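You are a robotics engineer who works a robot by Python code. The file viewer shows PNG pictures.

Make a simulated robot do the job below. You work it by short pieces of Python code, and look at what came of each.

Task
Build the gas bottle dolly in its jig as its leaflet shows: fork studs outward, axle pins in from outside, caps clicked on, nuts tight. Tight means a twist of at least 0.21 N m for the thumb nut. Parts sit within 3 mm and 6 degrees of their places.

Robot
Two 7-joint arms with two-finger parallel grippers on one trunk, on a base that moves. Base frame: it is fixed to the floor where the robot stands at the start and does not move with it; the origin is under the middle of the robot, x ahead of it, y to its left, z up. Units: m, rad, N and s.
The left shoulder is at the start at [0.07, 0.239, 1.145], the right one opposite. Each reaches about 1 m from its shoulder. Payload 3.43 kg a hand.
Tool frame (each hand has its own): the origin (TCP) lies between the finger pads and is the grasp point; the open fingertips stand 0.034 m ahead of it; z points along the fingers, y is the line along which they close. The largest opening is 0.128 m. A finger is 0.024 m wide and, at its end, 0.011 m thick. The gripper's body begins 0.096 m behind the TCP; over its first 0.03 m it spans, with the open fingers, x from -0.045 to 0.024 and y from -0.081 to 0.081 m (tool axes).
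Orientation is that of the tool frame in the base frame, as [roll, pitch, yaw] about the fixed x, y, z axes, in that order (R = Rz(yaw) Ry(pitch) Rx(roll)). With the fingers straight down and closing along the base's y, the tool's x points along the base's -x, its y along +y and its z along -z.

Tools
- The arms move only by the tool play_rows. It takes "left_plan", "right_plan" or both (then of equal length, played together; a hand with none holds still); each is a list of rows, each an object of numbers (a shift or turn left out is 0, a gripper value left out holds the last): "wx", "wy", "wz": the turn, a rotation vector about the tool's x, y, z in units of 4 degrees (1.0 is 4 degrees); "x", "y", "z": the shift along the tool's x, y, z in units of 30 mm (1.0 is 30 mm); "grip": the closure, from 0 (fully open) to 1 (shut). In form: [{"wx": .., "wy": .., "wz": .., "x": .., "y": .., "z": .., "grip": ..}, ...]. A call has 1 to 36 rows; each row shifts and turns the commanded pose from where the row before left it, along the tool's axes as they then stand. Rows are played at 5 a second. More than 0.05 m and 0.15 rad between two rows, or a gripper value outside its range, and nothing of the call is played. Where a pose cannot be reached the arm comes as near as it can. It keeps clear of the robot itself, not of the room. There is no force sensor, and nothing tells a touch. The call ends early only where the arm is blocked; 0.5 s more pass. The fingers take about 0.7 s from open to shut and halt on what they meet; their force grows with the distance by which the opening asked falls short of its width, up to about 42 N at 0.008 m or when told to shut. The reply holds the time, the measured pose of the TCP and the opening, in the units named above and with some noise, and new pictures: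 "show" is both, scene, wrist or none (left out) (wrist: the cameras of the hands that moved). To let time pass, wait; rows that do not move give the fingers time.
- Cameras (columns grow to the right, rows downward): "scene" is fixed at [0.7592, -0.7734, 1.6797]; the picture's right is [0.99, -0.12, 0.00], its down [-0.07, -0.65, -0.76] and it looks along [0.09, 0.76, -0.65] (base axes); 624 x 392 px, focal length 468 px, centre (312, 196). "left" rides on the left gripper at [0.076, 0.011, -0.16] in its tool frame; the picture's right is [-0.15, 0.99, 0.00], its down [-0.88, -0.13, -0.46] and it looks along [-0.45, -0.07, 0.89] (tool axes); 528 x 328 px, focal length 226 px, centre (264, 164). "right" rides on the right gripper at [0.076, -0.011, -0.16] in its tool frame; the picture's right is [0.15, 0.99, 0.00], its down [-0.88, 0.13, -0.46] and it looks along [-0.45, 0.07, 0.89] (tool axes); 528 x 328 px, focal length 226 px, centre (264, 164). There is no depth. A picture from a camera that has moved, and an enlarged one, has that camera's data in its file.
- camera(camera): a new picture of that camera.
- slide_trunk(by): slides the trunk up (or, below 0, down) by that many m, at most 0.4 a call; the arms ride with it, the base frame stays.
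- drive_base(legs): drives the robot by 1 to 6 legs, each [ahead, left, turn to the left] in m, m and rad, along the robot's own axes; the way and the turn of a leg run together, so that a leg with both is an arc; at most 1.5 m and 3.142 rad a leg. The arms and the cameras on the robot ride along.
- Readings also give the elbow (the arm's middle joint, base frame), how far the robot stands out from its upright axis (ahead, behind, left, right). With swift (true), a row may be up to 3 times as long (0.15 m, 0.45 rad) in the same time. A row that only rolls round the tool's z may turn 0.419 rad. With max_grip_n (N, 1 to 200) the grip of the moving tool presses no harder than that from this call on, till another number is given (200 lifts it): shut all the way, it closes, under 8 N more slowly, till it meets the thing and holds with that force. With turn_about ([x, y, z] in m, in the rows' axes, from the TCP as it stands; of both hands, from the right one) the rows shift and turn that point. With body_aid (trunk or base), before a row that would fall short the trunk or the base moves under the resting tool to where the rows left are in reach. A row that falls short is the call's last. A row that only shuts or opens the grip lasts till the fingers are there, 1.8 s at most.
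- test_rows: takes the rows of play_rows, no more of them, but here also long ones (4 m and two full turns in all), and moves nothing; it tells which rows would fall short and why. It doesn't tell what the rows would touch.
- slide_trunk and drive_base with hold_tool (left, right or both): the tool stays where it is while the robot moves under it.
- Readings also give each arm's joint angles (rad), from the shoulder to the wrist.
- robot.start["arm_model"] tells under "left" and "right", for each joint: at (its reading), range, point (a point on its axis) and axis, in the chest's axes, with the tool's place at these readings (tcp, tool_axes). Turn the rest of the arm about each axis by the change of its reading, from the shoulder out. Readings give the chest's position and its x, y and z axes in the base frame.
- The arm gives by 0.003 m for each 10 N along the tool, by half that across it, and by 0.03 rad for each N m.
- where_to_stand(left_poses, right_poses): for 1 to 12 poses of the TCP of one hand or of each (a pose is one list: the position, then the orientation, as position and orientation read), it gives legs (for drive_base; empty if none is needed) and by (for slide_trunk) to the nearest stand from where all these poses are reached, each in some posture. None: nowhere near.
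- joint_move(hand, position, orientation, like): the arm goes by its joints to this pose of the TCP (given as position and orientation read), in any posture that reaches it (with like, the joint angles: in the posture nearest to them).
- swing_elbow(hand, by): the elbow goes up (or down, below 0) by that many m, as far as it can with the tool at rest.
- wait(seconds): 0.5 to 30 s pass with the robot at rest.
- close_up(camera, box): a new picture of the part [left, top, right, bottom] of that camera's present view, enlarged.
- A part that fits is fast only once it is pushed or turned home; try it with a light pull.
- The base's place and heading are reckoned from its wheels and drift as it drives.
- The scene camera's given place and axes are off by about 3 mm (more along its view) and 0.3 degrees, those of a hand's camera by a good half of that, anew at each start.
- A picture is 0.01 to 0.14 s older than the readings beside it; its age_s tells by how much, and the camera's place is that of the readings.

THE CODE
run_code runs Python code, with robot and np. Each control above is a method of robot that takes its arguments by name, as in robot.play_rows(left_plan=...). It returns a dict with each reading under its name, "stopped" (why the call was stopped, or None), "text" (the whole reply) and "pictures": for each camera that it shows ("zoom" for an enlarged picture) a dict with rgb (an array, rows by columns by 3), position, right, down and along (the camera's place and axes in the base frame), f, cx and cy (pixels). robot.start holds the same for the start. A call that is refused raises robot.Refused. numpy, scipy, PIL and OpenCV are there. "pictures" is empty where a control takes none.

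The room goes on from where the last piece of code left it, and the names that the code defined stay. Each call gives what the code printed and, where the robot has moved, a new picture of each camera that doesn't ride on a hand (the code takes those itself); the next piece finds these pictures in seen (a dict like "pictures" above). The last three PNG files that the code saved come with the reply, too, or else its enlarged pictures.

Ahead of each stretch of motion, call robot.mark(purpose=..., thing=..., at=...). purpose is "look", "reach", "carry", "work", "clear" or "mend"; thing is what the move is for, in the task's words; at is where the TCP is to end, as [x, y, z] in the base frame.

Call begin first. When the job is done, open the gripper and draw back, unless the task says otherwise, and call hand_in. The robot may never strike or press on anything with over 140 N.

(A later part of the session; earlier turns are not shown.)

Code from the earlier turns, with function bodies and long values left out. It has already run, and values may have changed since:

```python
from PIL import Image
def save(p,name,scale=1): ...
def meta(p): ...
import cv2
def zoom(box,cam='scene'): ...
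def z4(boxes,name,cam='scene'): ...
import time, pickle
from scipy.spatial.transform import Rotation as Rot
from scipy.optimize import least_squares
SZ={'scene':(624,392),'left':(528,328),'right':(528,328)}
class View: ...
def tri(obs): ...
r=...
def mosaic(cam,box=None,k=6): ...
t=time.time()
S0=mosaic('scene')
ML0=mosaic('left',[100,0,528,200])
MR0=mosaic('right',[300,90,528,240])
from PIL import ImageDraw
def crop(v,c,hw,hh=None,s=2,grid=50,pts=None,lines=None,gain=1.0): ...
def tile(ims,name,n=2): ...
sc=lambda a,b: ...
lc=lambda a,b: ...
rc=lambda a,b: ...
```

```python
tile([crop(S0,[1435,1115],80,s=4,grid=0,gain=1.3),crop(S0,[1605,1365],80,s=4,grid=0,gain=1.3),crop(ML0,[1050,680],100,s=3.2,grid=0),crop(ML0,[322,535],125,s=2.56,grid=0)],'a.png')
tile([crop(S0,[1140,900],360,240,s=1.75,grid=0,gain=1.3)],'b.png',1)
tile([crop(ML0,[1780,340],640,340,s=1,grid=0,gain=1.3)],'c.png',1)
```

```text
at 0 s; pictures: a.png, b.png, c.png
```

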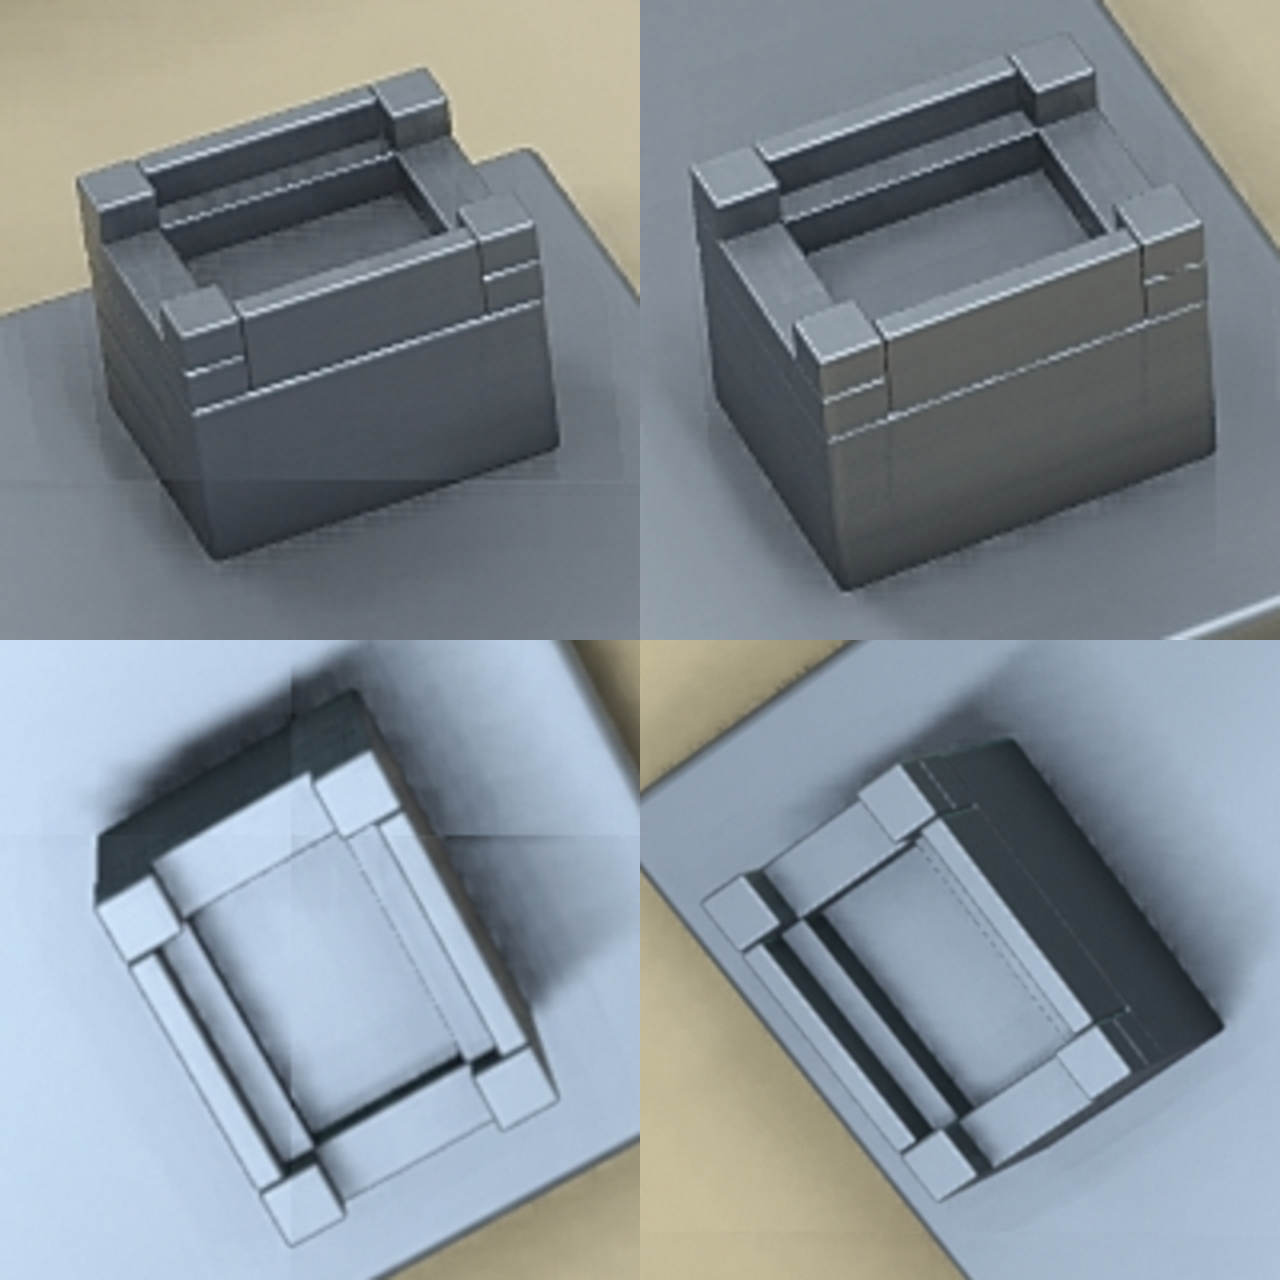

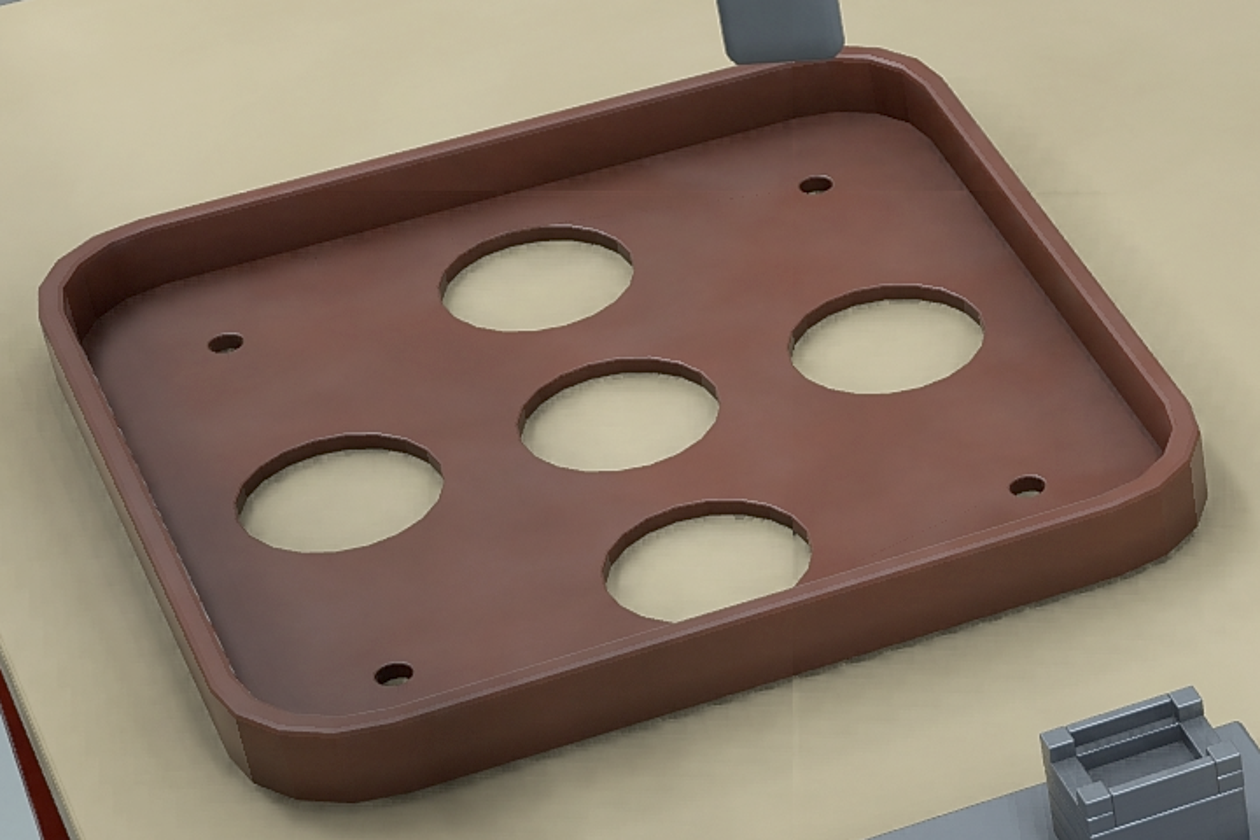

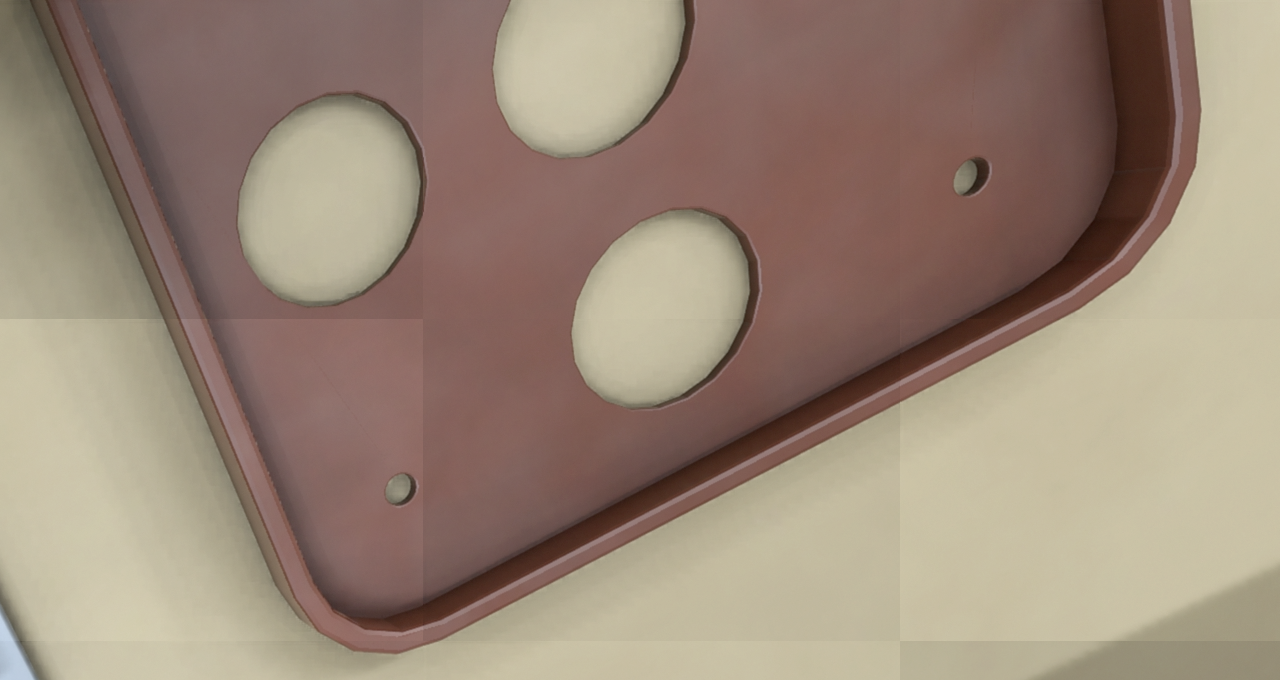

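```python
import copy
def Rz(a): return Rot.from_euler('z',a).as_matrix()
def Rx(a): return Rot.from_euler('x',a).as_matrix()
def Ry(a): return Rot.from_euler('y',a).as_matrix()
def rv(w): return Rot.from_rotvec(w).as_matrix()
def corr(v,c):
    o=copy.copy(v); o.pos=v.pos+v.R@c[:3]; o.R=v.R@rv(c[3:6]); return o
NS={'A':(-1,1),'B':(1,1),'C':(-1,-1),'D':(1,-1)}
obs0=[]
def add(vn,nest,x0,y0,s,ox,oy,top,bot):
    for k,(a,b) in top.items(): obs0.append((vn,nest,k,0,x0+(a-ox)/s,y0+(b-oy)/s))
    for k,(a,b) in bot.items(): obs0.append((vn,nest,k,1,x0+(a-ox)/s,y0+(b-oy)/s))
mp,pp,mm,pm=(-1,1),(1,1),(-1,-1),(1,-1)
add('S','A',1005,1145,4,0,0,{mp:(66,186),pp:(449,64),mm:(150,361),pm:(541,236)},{mm:(210,588),pm:(588,461)})
add('S','C',1145,1420,4,640,640,{mp:(674,818),pp:(1093,668),mm:(780,1037),pm:(1207,877)},{mm:(838,1267),pm:(1249,1108)})
add('S','B',1355,1035,4,0,0,{mp:(77,176),pp:(427,67),mm:(181,337),pm:(535,222)},{mm:(215,561),pm:(560,444)})
add('S','D',1525,1285,4,640,0,{mp:(692,165),pp:(1067,33),mm:(820,366),pm:(1203,225)},{mm:(844,592),pm:(1216,451)})
add('L','A',678,102,2.9,640,0,{mp:(975,19),pp:(1204,446),mm:(698,212),pm:(938,626)},{pp:(1225,453)})
add('L','B',950,580,3.2,0,640,{mp:(373,750),pp:(559,1101),mm:(95,906),pm:(291,1247)},{mp:(356,688),mm:(98,835)})
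add('L','C',197,410,2.56,640,640,{mp:(899,762),pp:(1132,1072),mm:(701,903),pm:(939,1201)},{mp:(1014,737),pp:(1225,1027)})
add('R','A',762,230,3.2,0,640,{mp:(596,802),pp:(541,1146),mm:(276,867),pm:(234,1207)},{mp:(376,703),mm:(79,766),pm:(44,1088)})
add('R','B',0,0,1,0,0,{mp:(886,653),pp:(873,735),mm:(799,670),pm:(790,749)},{mp:(829,608),mm:(749,622),pm:(741,698)})
dobs=[('S',mp,780+225/1.75,660+343/1.75),('S',pp,780+815/1.75,660+184/1.75),('S',mm,780+393/1.75,660+674/1.75),('S',pm,780+1027/1.75,660+485/1.75),
('L',pm,1540.5,489),('L',pp,2112,176),('R',mm,1312,222),('R',pm,1196,627)]
V0={'S':S0,'L':ML0,'R':MR0}
def unpack(x): return {k:corr(V0[k],x[15+6*i:21+6*i]) for i,k in enumerate('SLR')}
def res(x):
    jx,jy,jz,jyaw,su,sv,lu,lv,h,dx,dy,dz,dyaw,du,dv=x[:15]; V=unpack(x); r=[]
    for vn,n,k,b,a,c in obs0:
        P=np.array([jx,jy,jz])+Rz(jyaw)@[NS[n][0]*su+k[0]*lu,NS[n][1]*sv+k[1]*lv,-h*b]
        r+=list((V[vn].proj(P)-[a,c])/0.7)
    for vn,k,a,c in dobs:
        r+=list((V[vn].proj(np.array([dx,dy,dz])+Rz(dyaw)@[k[0]*du,k[1]*dv,0])-[a,c])/0.7)
    for i,(sp,sr) in enumerate([(0.003,0.005),(0.0015,0.003),(0.0015,0.003)]):
        r+=list(x[15+6*i:18+6*i]/sp)+list(x[18+6*i:21+6*i]/sr)
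    return np.array(r)
x0=np.r_[0.637,0.14,0.868,0.38,0.08,0.09,0.021,0.017,0.036,0.55,0.45,0.828,0.38,0.09,0.09,np.zeros(18)]
s=least_squares(res,x0,x_scale=0.001); x=s.x; print(x[:15]); print(x[15:].reshape(3,6)); print(np.std(s.fun), np.round(s.fun,1))
C=np.linalg.inv(s.jac.T@s.jac); print(np.sqrt(np.diag(C))[:15]*1000)
VC0=unpack(x); XB0=x.copy()
```

```text
[0.6429 0.1404 0.8654 0.3764 0.0827 0.0946 0.0216 0.0166 0.0335 0.5257 0.49   0.8254 0.3771 0.0947 0.0946]
[[ 0.0027  0.002   0.0019  0.0005  0.0061  0.0051]
 [ 0.     -0.     -0.0011  0.0004  0.0007 -0.0024]
 [-0.0001 -0.0003  0.0002 -0.0004 -0.0019  0.0014]]
0.616201267190753 [ 0.3 -0.6 -0.3 -0.2  0.7 -0.3 -0.7 -0.4  0.  -0.4  0.6 -0.   0.7 -0.  -0.2  0.1  0.6 -0.2 -0.7  1.3 -0.8 -0.1  0.4  1.   0.3  0.3 -0.8 -0.   0.9 -0.   0.
  0.4 -0.  -0.1  0.1  0.8 -0.3  0.5 -0.2 -0.5  0.4 -1.1 -0.5 -0.7 -0.2 -0.   0.2  0.2 -0.8 -0.6  0.3  0.2  0.2  0.2 -0.7 -0.4  1.   0.4 -0.7  0.2  0.3 -0.6
  0.6  1.   0.2 -0.3 -0.2 -0.4 -0.2  0.6  0.1  0.8 -0.3 -0.2  0.5  0.  -0.7 -0.  -0.6 -0.4  1.  -0.4 -0.5  0.1 -1.5  0.5  0.6 -0.2 -0.6 -0.1  0.4  0.   0.2
 -0.7  0.1  0.5  0.2  0.5 -0.5 -0.1  2.  -2.1 -0.2  0.1  1.1 -1.1 -0.4 -0.2 -1.   2.7 -0.3 -0.2 -0.  -0.3  0.2  0.1 -0.2  0.4  0.4  0.5 -0.3 -0.3  0.5  0.2
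 -0.6 -0.2  0.9  0.7  0.6  0.1  1.2  1.   0.  -0.  -0.8  0.1  0.2 -0.8 -0.  -0.2  0.1 -0.1 -0.6  0.5]
[1.3006 1.318  1.8861 1.7556 0.243  0.2706 0.0713 0.0633 0.1652 1.5416 2.2719 2.2186 2.0732 0.3192 0.3953]
at 0 s; pictures: none, as the robot has not moved
```

```python
SC=VC0['S']
tile([crop(SC,[2400,1800],560,460,s=1.15,grid=100,gain=1.3)],'a.png',1)
tile([crop(SC,[2250,1545],100,s=3.2,grid=0,gain=1.3),crop(SC,[2400,1625],100,s=3.2,grid=0,gain=1.3),crop(SC,[2440,1980],100,s=3.2,grid=0,gain=1.3),crop(SC,[2625,1885],100,s=3.2,grid=0,gain=1.3)],'b.png')
tile([crop(SC,[2130,1715],80,s=4,grid=0,gain=1.6),crop(SC,[1970,1715],80,s=4,grid=0,gain=1.3),crop(SC,[2300,2060],80,s=4,grid=0,gain=1.6),crop(SC,[2830,1740],80,s=4,grid=0,gain=1.8)],'c.png')
```

```text
at 0 s; pictures: a.png, b.png, c.png
```

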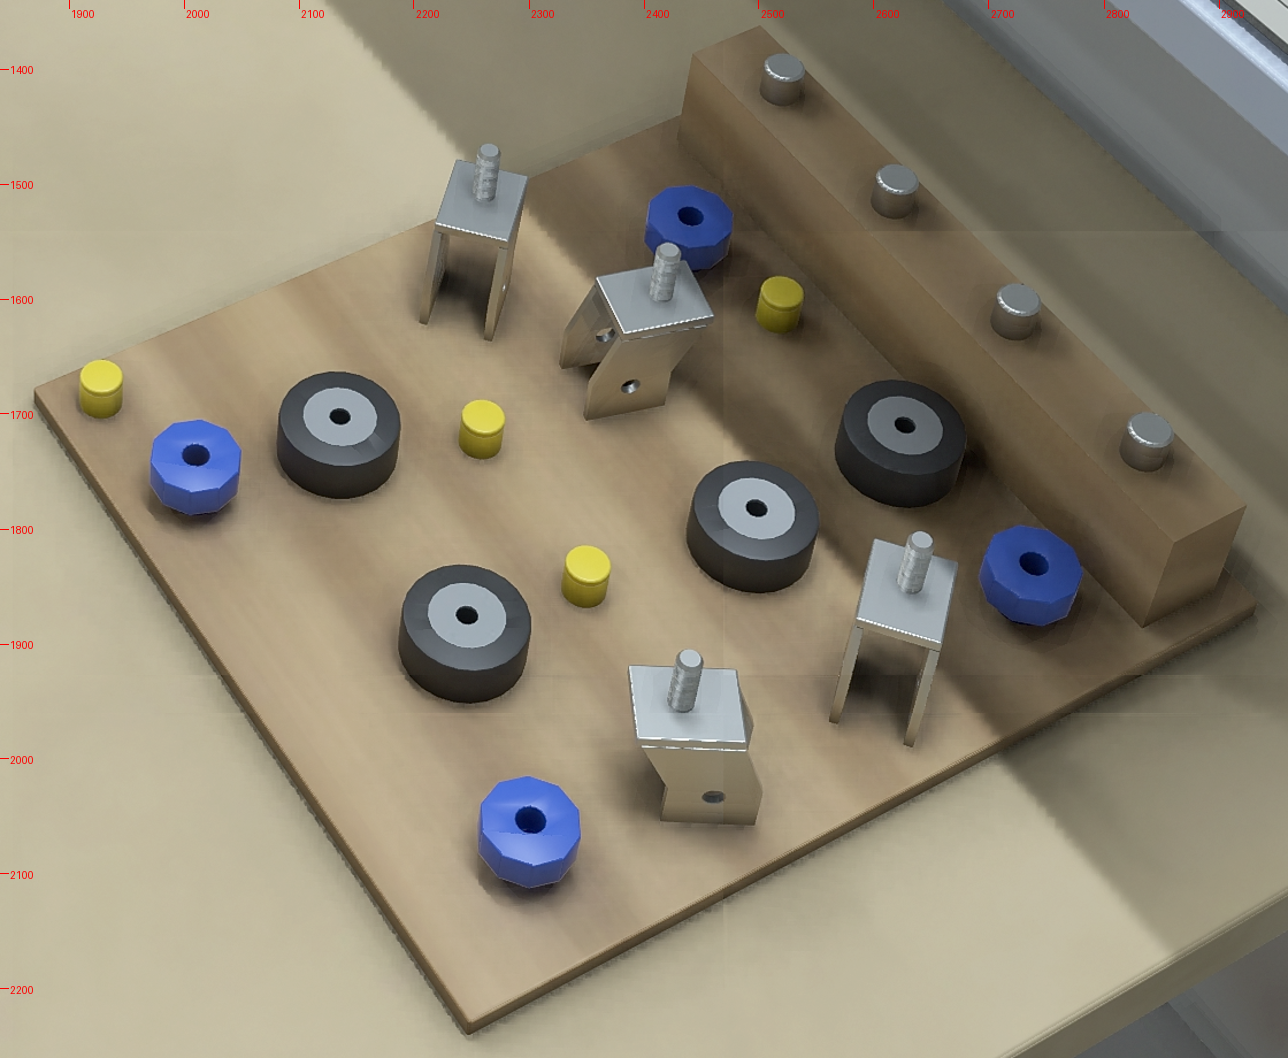

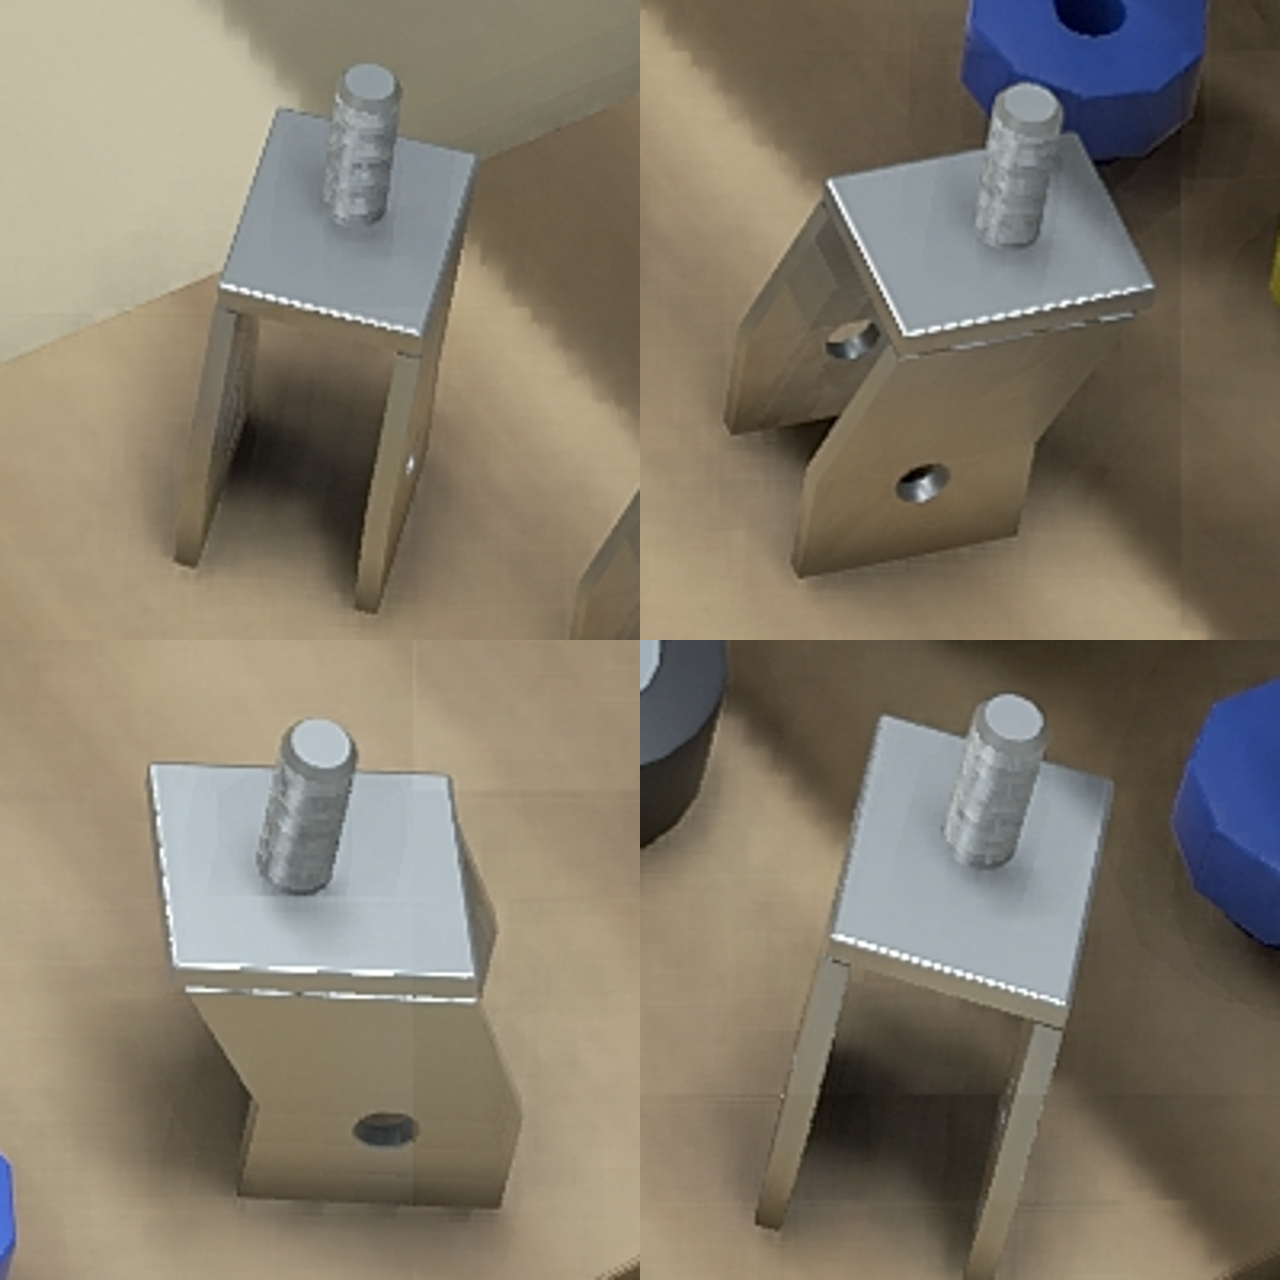

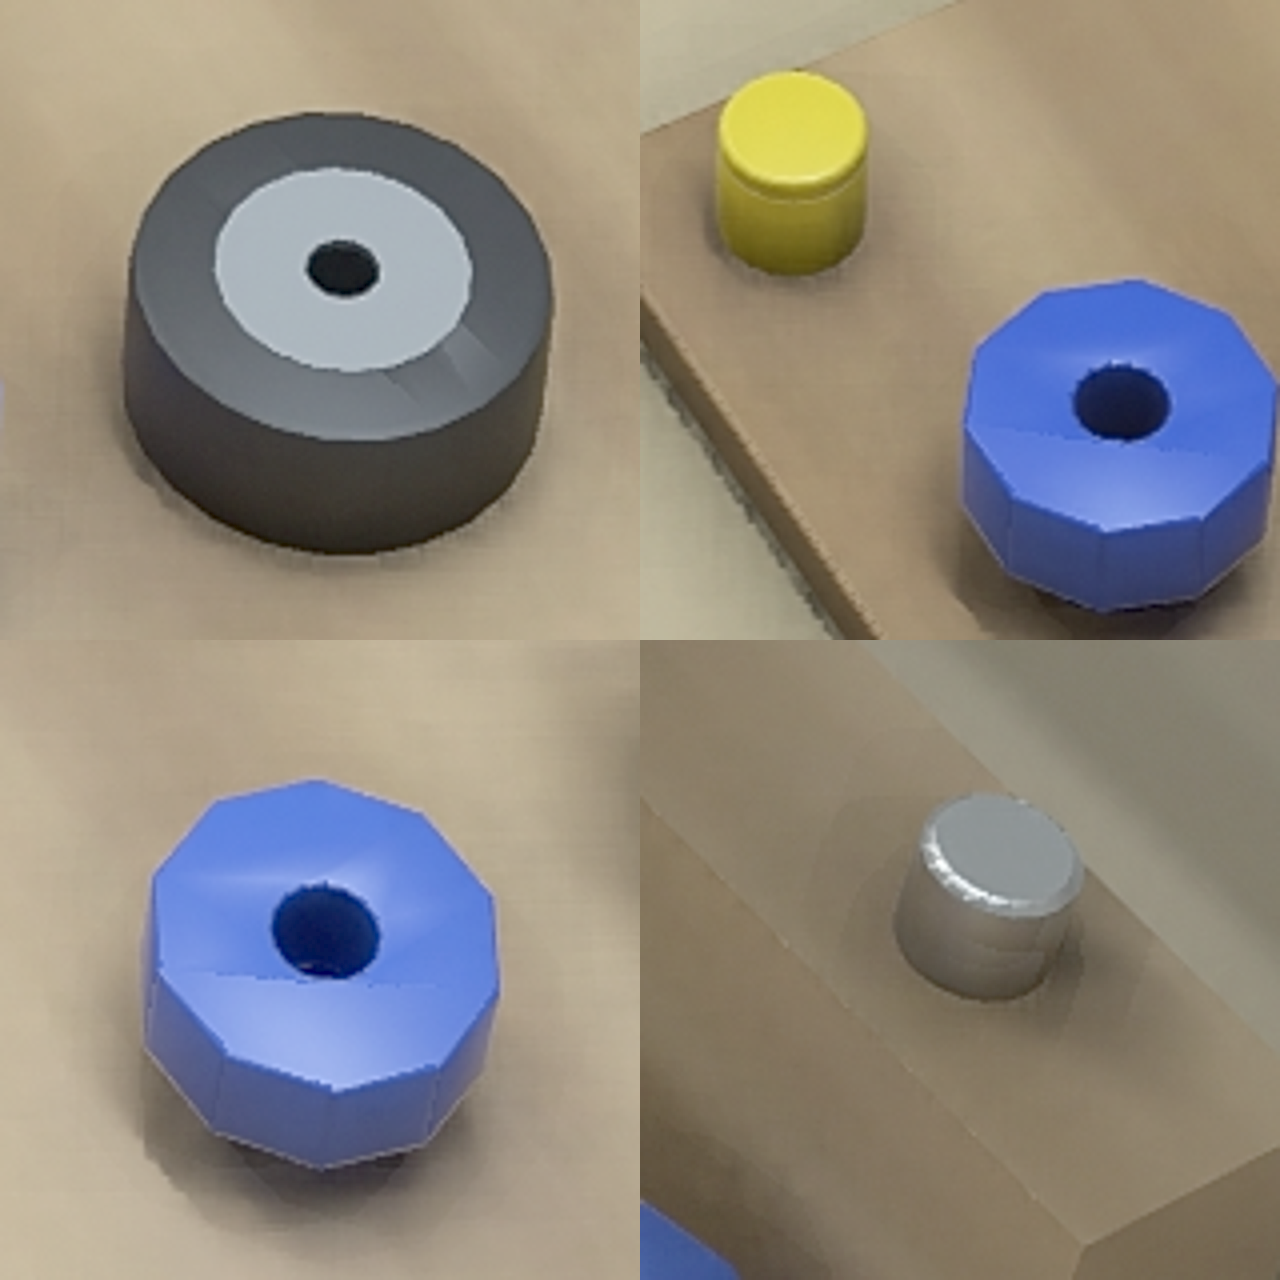

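```python
ZT=0.828
fo=[]
def addf(i,x0,y0,ox,oy,d):
    for k,(a,b) in d.items(): fo.append((i,k,x0+(a-ox)/3.2,y0+(b-oy)/3.2))
addf(1,2300,1525,640,0,{('t',-1,1):(826,181),('t',1,1):(1075,133),('t',-1,-1):(904,337),('t',1,-1):(1154,288),('s',0,0):(1028,104),('f',-1,-1):(800,578),('f',1,-1):(1018,533),('h',0,-1):(923,483),('k',-1,-1):(812,480),('k',1,-1):(1035,443),('i',-1,1):(731,435)})
addf(2,2340,1880,0,640,{('t',1,-1):(148,765),('t',-1,-1):(449,775),('t',1,1):(172,966),('t',-1,1):(474,976),('s',0,0):(321,744),('f',1,1):(238,1196),('f',-1,1):(502,1207),('h',0,1):(386,1128),('k',1,1):(256,1101),('k',-1,1):(521,1110)})
addf(0,2150,1445,0,0,{('t',1,1):(279,108),('t',1,-1):(477,156),('t',-1,1):(220,286),('t',-1,-1):(422,334),('s',0,0):(370,83),('f',-1,1):(176,562),('i',-1,1):(194,567),('i',-1,-1):(357,608),('f',-1,-1):(376,613)})
addf(3,2525,1785,640,640,{('t',1,1):(882,715),('t',1,-1):(1114,783),('t',-1,1):(832,937),('t',-1,-1):(1067,1004),('s',0,0):(1010,718),('f',-1,1):(756,1225),('i',-1,1):(779,1231)})
def fpt(k,g):
    t0,t1,w,H,sx,sH,fl,wi,hz,kz=g; t,a,b=k
    return {'t':[t1 if a>0 else t0,b*w,H],'s':[sx,0,sH],'f':[a*fl,b*w,0],'i':[a*fl,b*wi,0],'h':[0,b*w,hz],'k':[a*fl,b*w,kz]}[t]
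def res(x):
    r=[]
    for i,k,a,b in fo:
        px,py,ya=x[10+3*i:13+3*i]; r+=list(SC.proj(np.array([px,py,ZT])+Rz(ya)@fpt(k,x[:10]))-[a,b])
    return np.array(r)
g0=[-0.005,0.025,0.013,0.04,0.012,0.06,0.014,0.01,0.014,0.018]
x0=np.r_[g0,1.0,0,1.3,1.0,-0.05,0.2,0.95,-0.25,3,1.05,-0.2,1.2]
s=least_squares(res,x0); print(s.x[:10]*1000,np.std(s.fun)); FK0=s.x[10:].reshape(4,3); print(FK0)
JY=XB0[3]; JC=np.array([XB0[0],XB0[1],0]); RJ=Rz(JY)
def toJ(P): return (np.asarray(P)-JC)@RJ
def frJ(P): return JC+np.asarray(P,float)@RJ.T
T=lambda a,b:(1840+a/1.15,1340+b/1.15)
print('tray',[toJ(SC.atz(*T(*p),ZT)) for p in [(34,390),(469,1023),(1256,603)]])
def height(v,top,bot,z0):
    B=v.atz(*bot,z0)
    f=lambda h: v.proj(B+[0,0,h[0]])-top
    s=least_squares(f,[0.02]); return B,s.x[0],s.fun
print('tray thick',height(SC,T(469,1023),T(469,1035),0.822))
print('rack',height(SC,T(1172,541),T(1144,627),ZT),height(SC,T(1245,506),T(1216,592),ZT),height(SC,T(692,56),T(678,138),ZT))
for n,p in [('forks',None)]: print([ (toJ([f[0],f[1],0])[:2],np.degrees(f[2]-JY)) for f in FK0])
# nest details from left view
LC=VC0['L']; RC=VC0['R']
def nestA(a,b,z): return (toJ(LC.atz(678+(a-640)/2.9,102+b/2.9,XB0[2]+z))-[-XB0[4],XB0[5],0])[:2]*1000
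print('post inner',nestA(961,133,0),nestA(1113,421,0),nestA(797,243,0),nestA(958,526,0))
print('rail inner',nestA(990,113,0),nestA(1139,392,0),nestA(771,263,0),nestA(922,540,0))
print('pocket',nestA(961,141,-.005),nestA(1112,423,-.005),nestA(806,248,-.005),nestA(958,522,-.005))
sA=lambda a,b:(1145+(a-640)/4,1420+(b-640)/4)
def hgt(u,v,px):
    f=lambda h: SC.proj(frJ([-XB0[4]+u,-XB0[5]+v,XB0[2]+h[0]]))-px
    s=least_squares(f,[0.0]); return s.x*1000,s.fun
print(hgt(-.0216,-.0166,sA(790,1075)),hgt(-.0216,-.0166,sA(800,1115)),hgt(.0143,.0095,sA(1058,775)),hgt(.0143,.0095,sA(1066,814)),hgt(.0143,.0135,sA(1030,708)))
```

```text
[-5.5393 25.5596 12.3888 41.4255 11.8355 63.6094 13.8996 10.0724 13.605  17.5621] 0.43077626837789834
[[ 0.9983 -0.0628  1.1187]
 [ 1.039  -0.104   0.113 ]
 [ 1.0266 -0.2565  2.9747]
 [ 1.0886 -0.2333  1.0835]]
tray [array([ 0.1077, -0.2824,  0.828 ]), array([ 0.1066, -0.5398,  0.828 ]), array([ 0.4039, -0.5412,  0.828 ])]
tray thick (array([ 0.9408, -0.3228,  0.822 ]), np.float64(0.006368678178661425), array([1.7131, 0.2893]))
rack (array([ 1.1791, -0.2188,  0.828 ]), np.float64(0.04307501048853623), array([3.111 , 1.1603])) (array([ 1.2066, -0.209 ,  0.828 ]), np.float64(0.04286678536445352), array([3.5883, 1.4087])) (array([1.0921, 0.0038, 0.828 ]), np.float64(0.04157993681679135), array([1.0176, 0.1887]))
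[(array([ 0.2558, -0.3197]), np.float64(42.531590104211396)), (array([ 0.2786, -0.3729]), np.float64(-15.08715593931754)), (array([ 0.211 , -0.5102]), np.float64(148.87274992541995)), (array([ 0.2772, -0.5114]), np.float64(40.51301899292504))]
post inner [-14.0567  10.1637] [14.9194  9.6764] [-14.4064  -9.5302] [14.9704 -9.5342]
rail inner [-14.0347  13.6274] [14.0434 13.4107] [-14.2775 -12.8215] [ 14.1789 -13.5157]
pocket [-14.1449   9.4443] [14.6704  9.1468] [-14.2514  -9.5319] [14.3073 -9.8749]
(array([-5.5349]), array([ 0.1168, -0.0274])) (array([-11.3224]), array([-0.0302,  0.0071])) (array([-5.3696]), array([-0.9323,  0.1928])) (array([-11.0025]), array([-0.9168,  0.1896])) (array([0.7902]), array([ 0.5452, -0.1131]))
at 0 s; pictures: none, as the robot has not moved
```

```python
MR1=mosaic('right',[160,0,528,130],k=3); MR1c=corr(MR1,XB0[27:33])
ML1=mosaic('left',[420,150,528,328],k=3); ML1c=corr(ML1,XB0[21:27])
tile([crop(MR1,[552,195],552,195,s=1.15,grid=100,gain=1.3)],'a.png',1)
tile([crop(SC,[3200,1750],540,600,s=1,grid=100,gain=1.5)],'b.png',1)
tile([crop(SC,[1650,330],450,330,s=1,grid=100,gain=1.3),crop(ML1,[162,267],162,267,s=1.2,grid=50)],'c.png',2)
```

```text
at 0 s; pictures: a.png, b.png, c.png
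```

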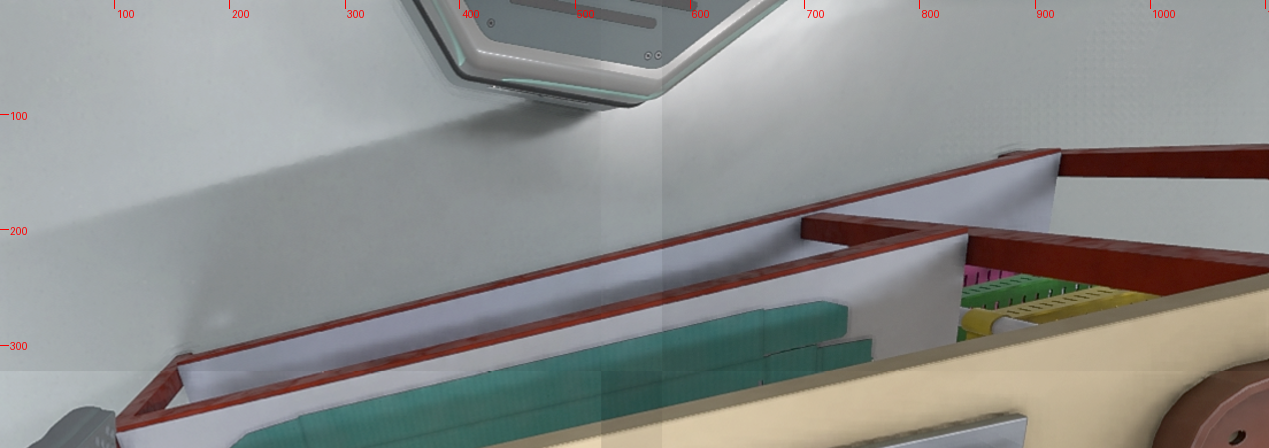

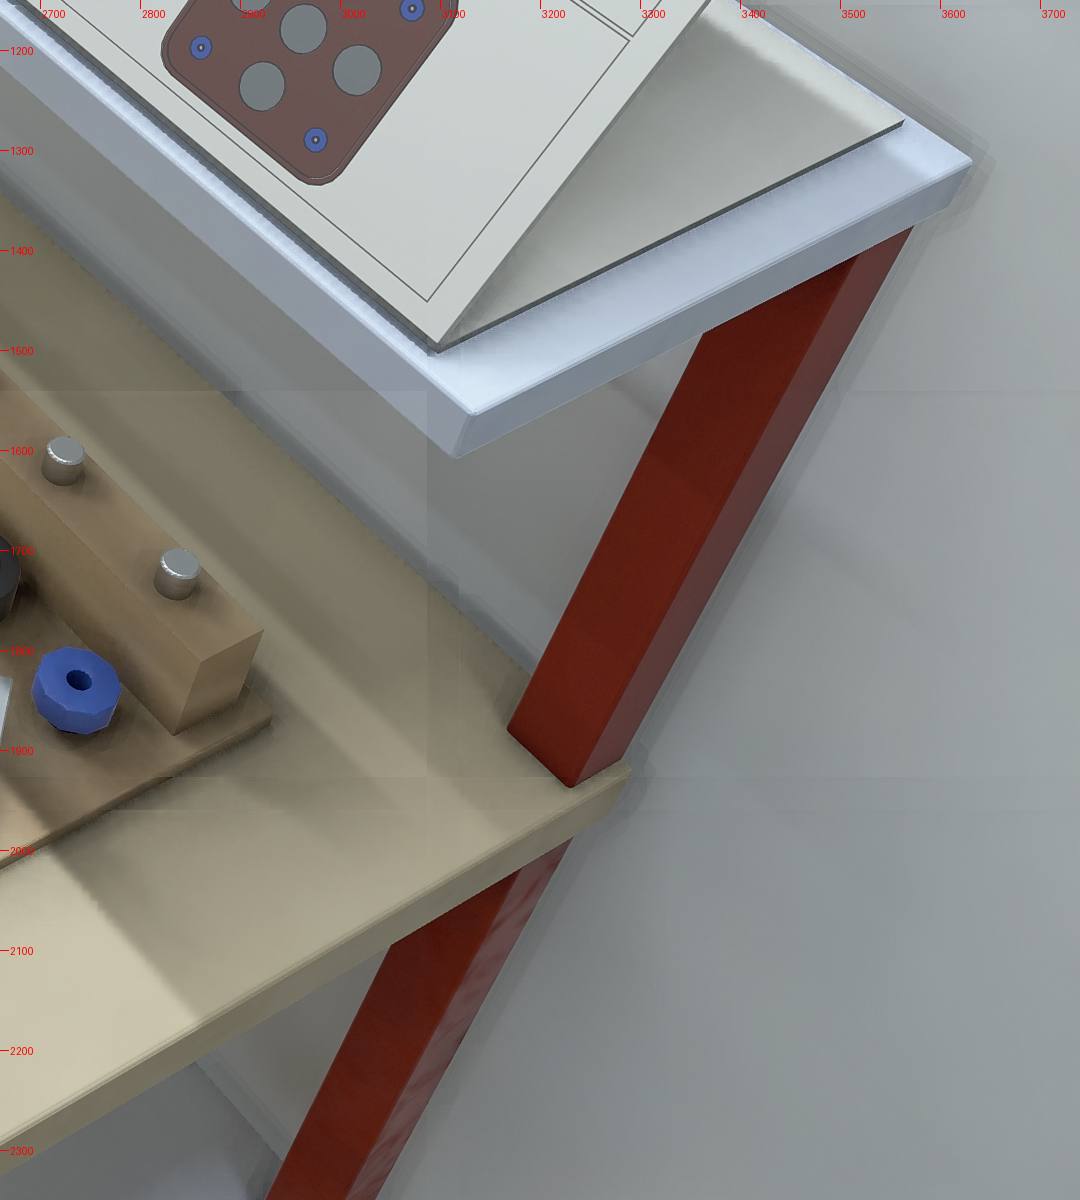

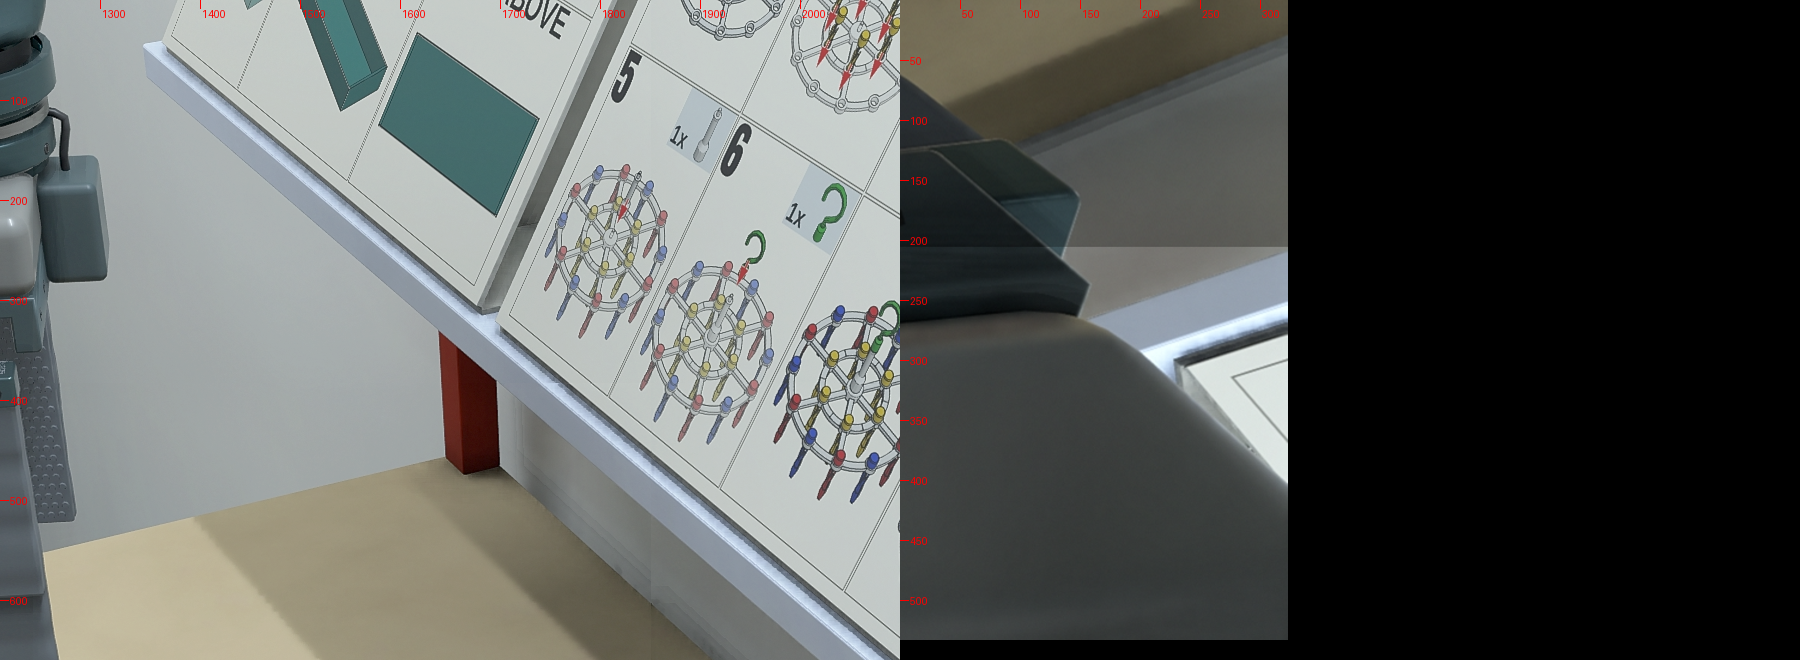

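```python
ZB=0.822
def atv(v,px,val,ax):
    p=toJ(v.pos); d=v.ray(*px)@RJ; return p+d*(val-p[ax])/d[ax]
c=toJ(SC.atz(2660+630,1150+765,ZB)); print('table back right',c)
print('shelf front right top',atv(SC,(2660+473,1150+413),c[1],1),'bottom',atv(SC,(2660+456,1150+458),c[1],1),'back',atv(SC,(2660+971,1150+160),c[1],1))
cl=toJ(SC.atz(108*6,117*6,ZB)); print('front left',cl,toJ(SC.atz(219*6,390*6,ZB)))
print('shelf left', atv(SC,(1343,45),cl[1],1))
print('shelf by left cam',atv(ML1c,(325,285/1.2),1.16,2))
print('table edge right cam',toJ(RC.atz(0,262,ZB)),toJ(RC.atz(1200,0,ZB)))
m=lambda a,b:(a/1.15,b/1.15)
print('lower frame',[toJ(MR1c.atz(*m(*p),0.0)) for p in [(180,356),(1000,155)]])
print('base',[MR1c.atz(*m(*p),z) for p,z in [((465,80),0.1),((640,105),0.1),((465,80),0.2),((640,105),0.2),((400,0),0.1),((785,0),0.1)]])
print('robot',toJ([0,0,0]),'scene cam',toJ(SC.pos))
# parts
P0={}
for n,p,h in [('w0',(340,416),.018),('w1',(466,615),.018),('w2',(756,508),.018),('w3',(904,425),.018),('c0',(101,375),.013),('c1',(483,416),.013),('c2',(587,562),.013),('c3',(781,291),.013),
   ('n0',(196,455),.02),('n1',(531,820),.02),('n2',(691,216),.02),('n3',(1034,564),.02),('p0',(784,66),.054),('p1',(896,179),.054),('p2',(1018,298),.054),('p3',(1149,428),.054)]:
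    P0[n]=toJ(SC.atz(*T(*p),ZT+h)); print(n,P0[n])
print('deck',toJ(XB0[9:12]))
tile([crop(SC,[1150,330],200,330,s=1.5,grid=100,gain=1.3),crop(SC,[350,1200],350,520,s=1,grid=100,gain=1.5)],'c.png',2)
```

```text
table back right [ 0.505  -0.6162  0.822 ]
shelf front right top [ 0.3058 -0.6162  1.1171] bottom [ 0.307  -0.6162  1.0985] back [ 0.508  -0.6162  1.1177]
front left [-0.168   0.7008  0.822 ] [-0.1708 -0.427   0.822 ]
shelf left [0.2993 0.7008 1.1219]
shelf by left cam [0.2268 0.2798 1.16  ]
table edge right cam [-0.1713 -0.211   0.822 ] [-0.1708  0.2165  0.822 ]
lower frame [array([-0.1567, -0.608 ,  0.    ]), array([-0.1582,  0.6865, -0.    ])]
base [array([ 0.276 , -0.1022,  0.1   ]), array([0.2699, 0.1375, 0.1   ]), array([ 0.2862, -0.1124,  0.2   ]), array([0.2806, 0.1076, 0.2   ]), array([ 0.2025, -0.2028,  0.1   ]), array([0.1309, 0.2856, 0.1   ])]
robot [-0.6495  0.1057  0.    ] scene cam [-0.2253 -0.8937  1.6769]
w0 [ 0.1827 -0.3524  0.846 ]
w1 [ 0.1748 -0.4359  0.846 ]
w2 [ 0.2782 -0.4464  0.846 ]
w3 [ 0.341 -0.443  0.846]
c0 [ 0.1251 -0.2968  0.841 ]
c1 [ 0.2261 -0.3715  0.841 ]
c2 [ 0.2217 -0.4349  0.841 ]
c3 [ 0.3455 -0.3756  0.841 ]
n0 [ 0.1327 -0.3449  0.848 ]
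n1 [ 0.1502 -0.5046  0.848 ]
n2 [ 0.3349 -0.3382  0.848 ]
n3 [ 0.3393 -0.5058  0.848 ]
p0 [ 0.3832 -0.3203  0.882 ]
p1 [ 0.3823 -0.3805  0.882 ]
p2 [ 0.3826 -0.44    0.882 ]
p3 [ 0.3822 -0.4998  0.882 ]
deck [0.0195 0.3681 0.8254]
at 0 s; pictures: c.png
```

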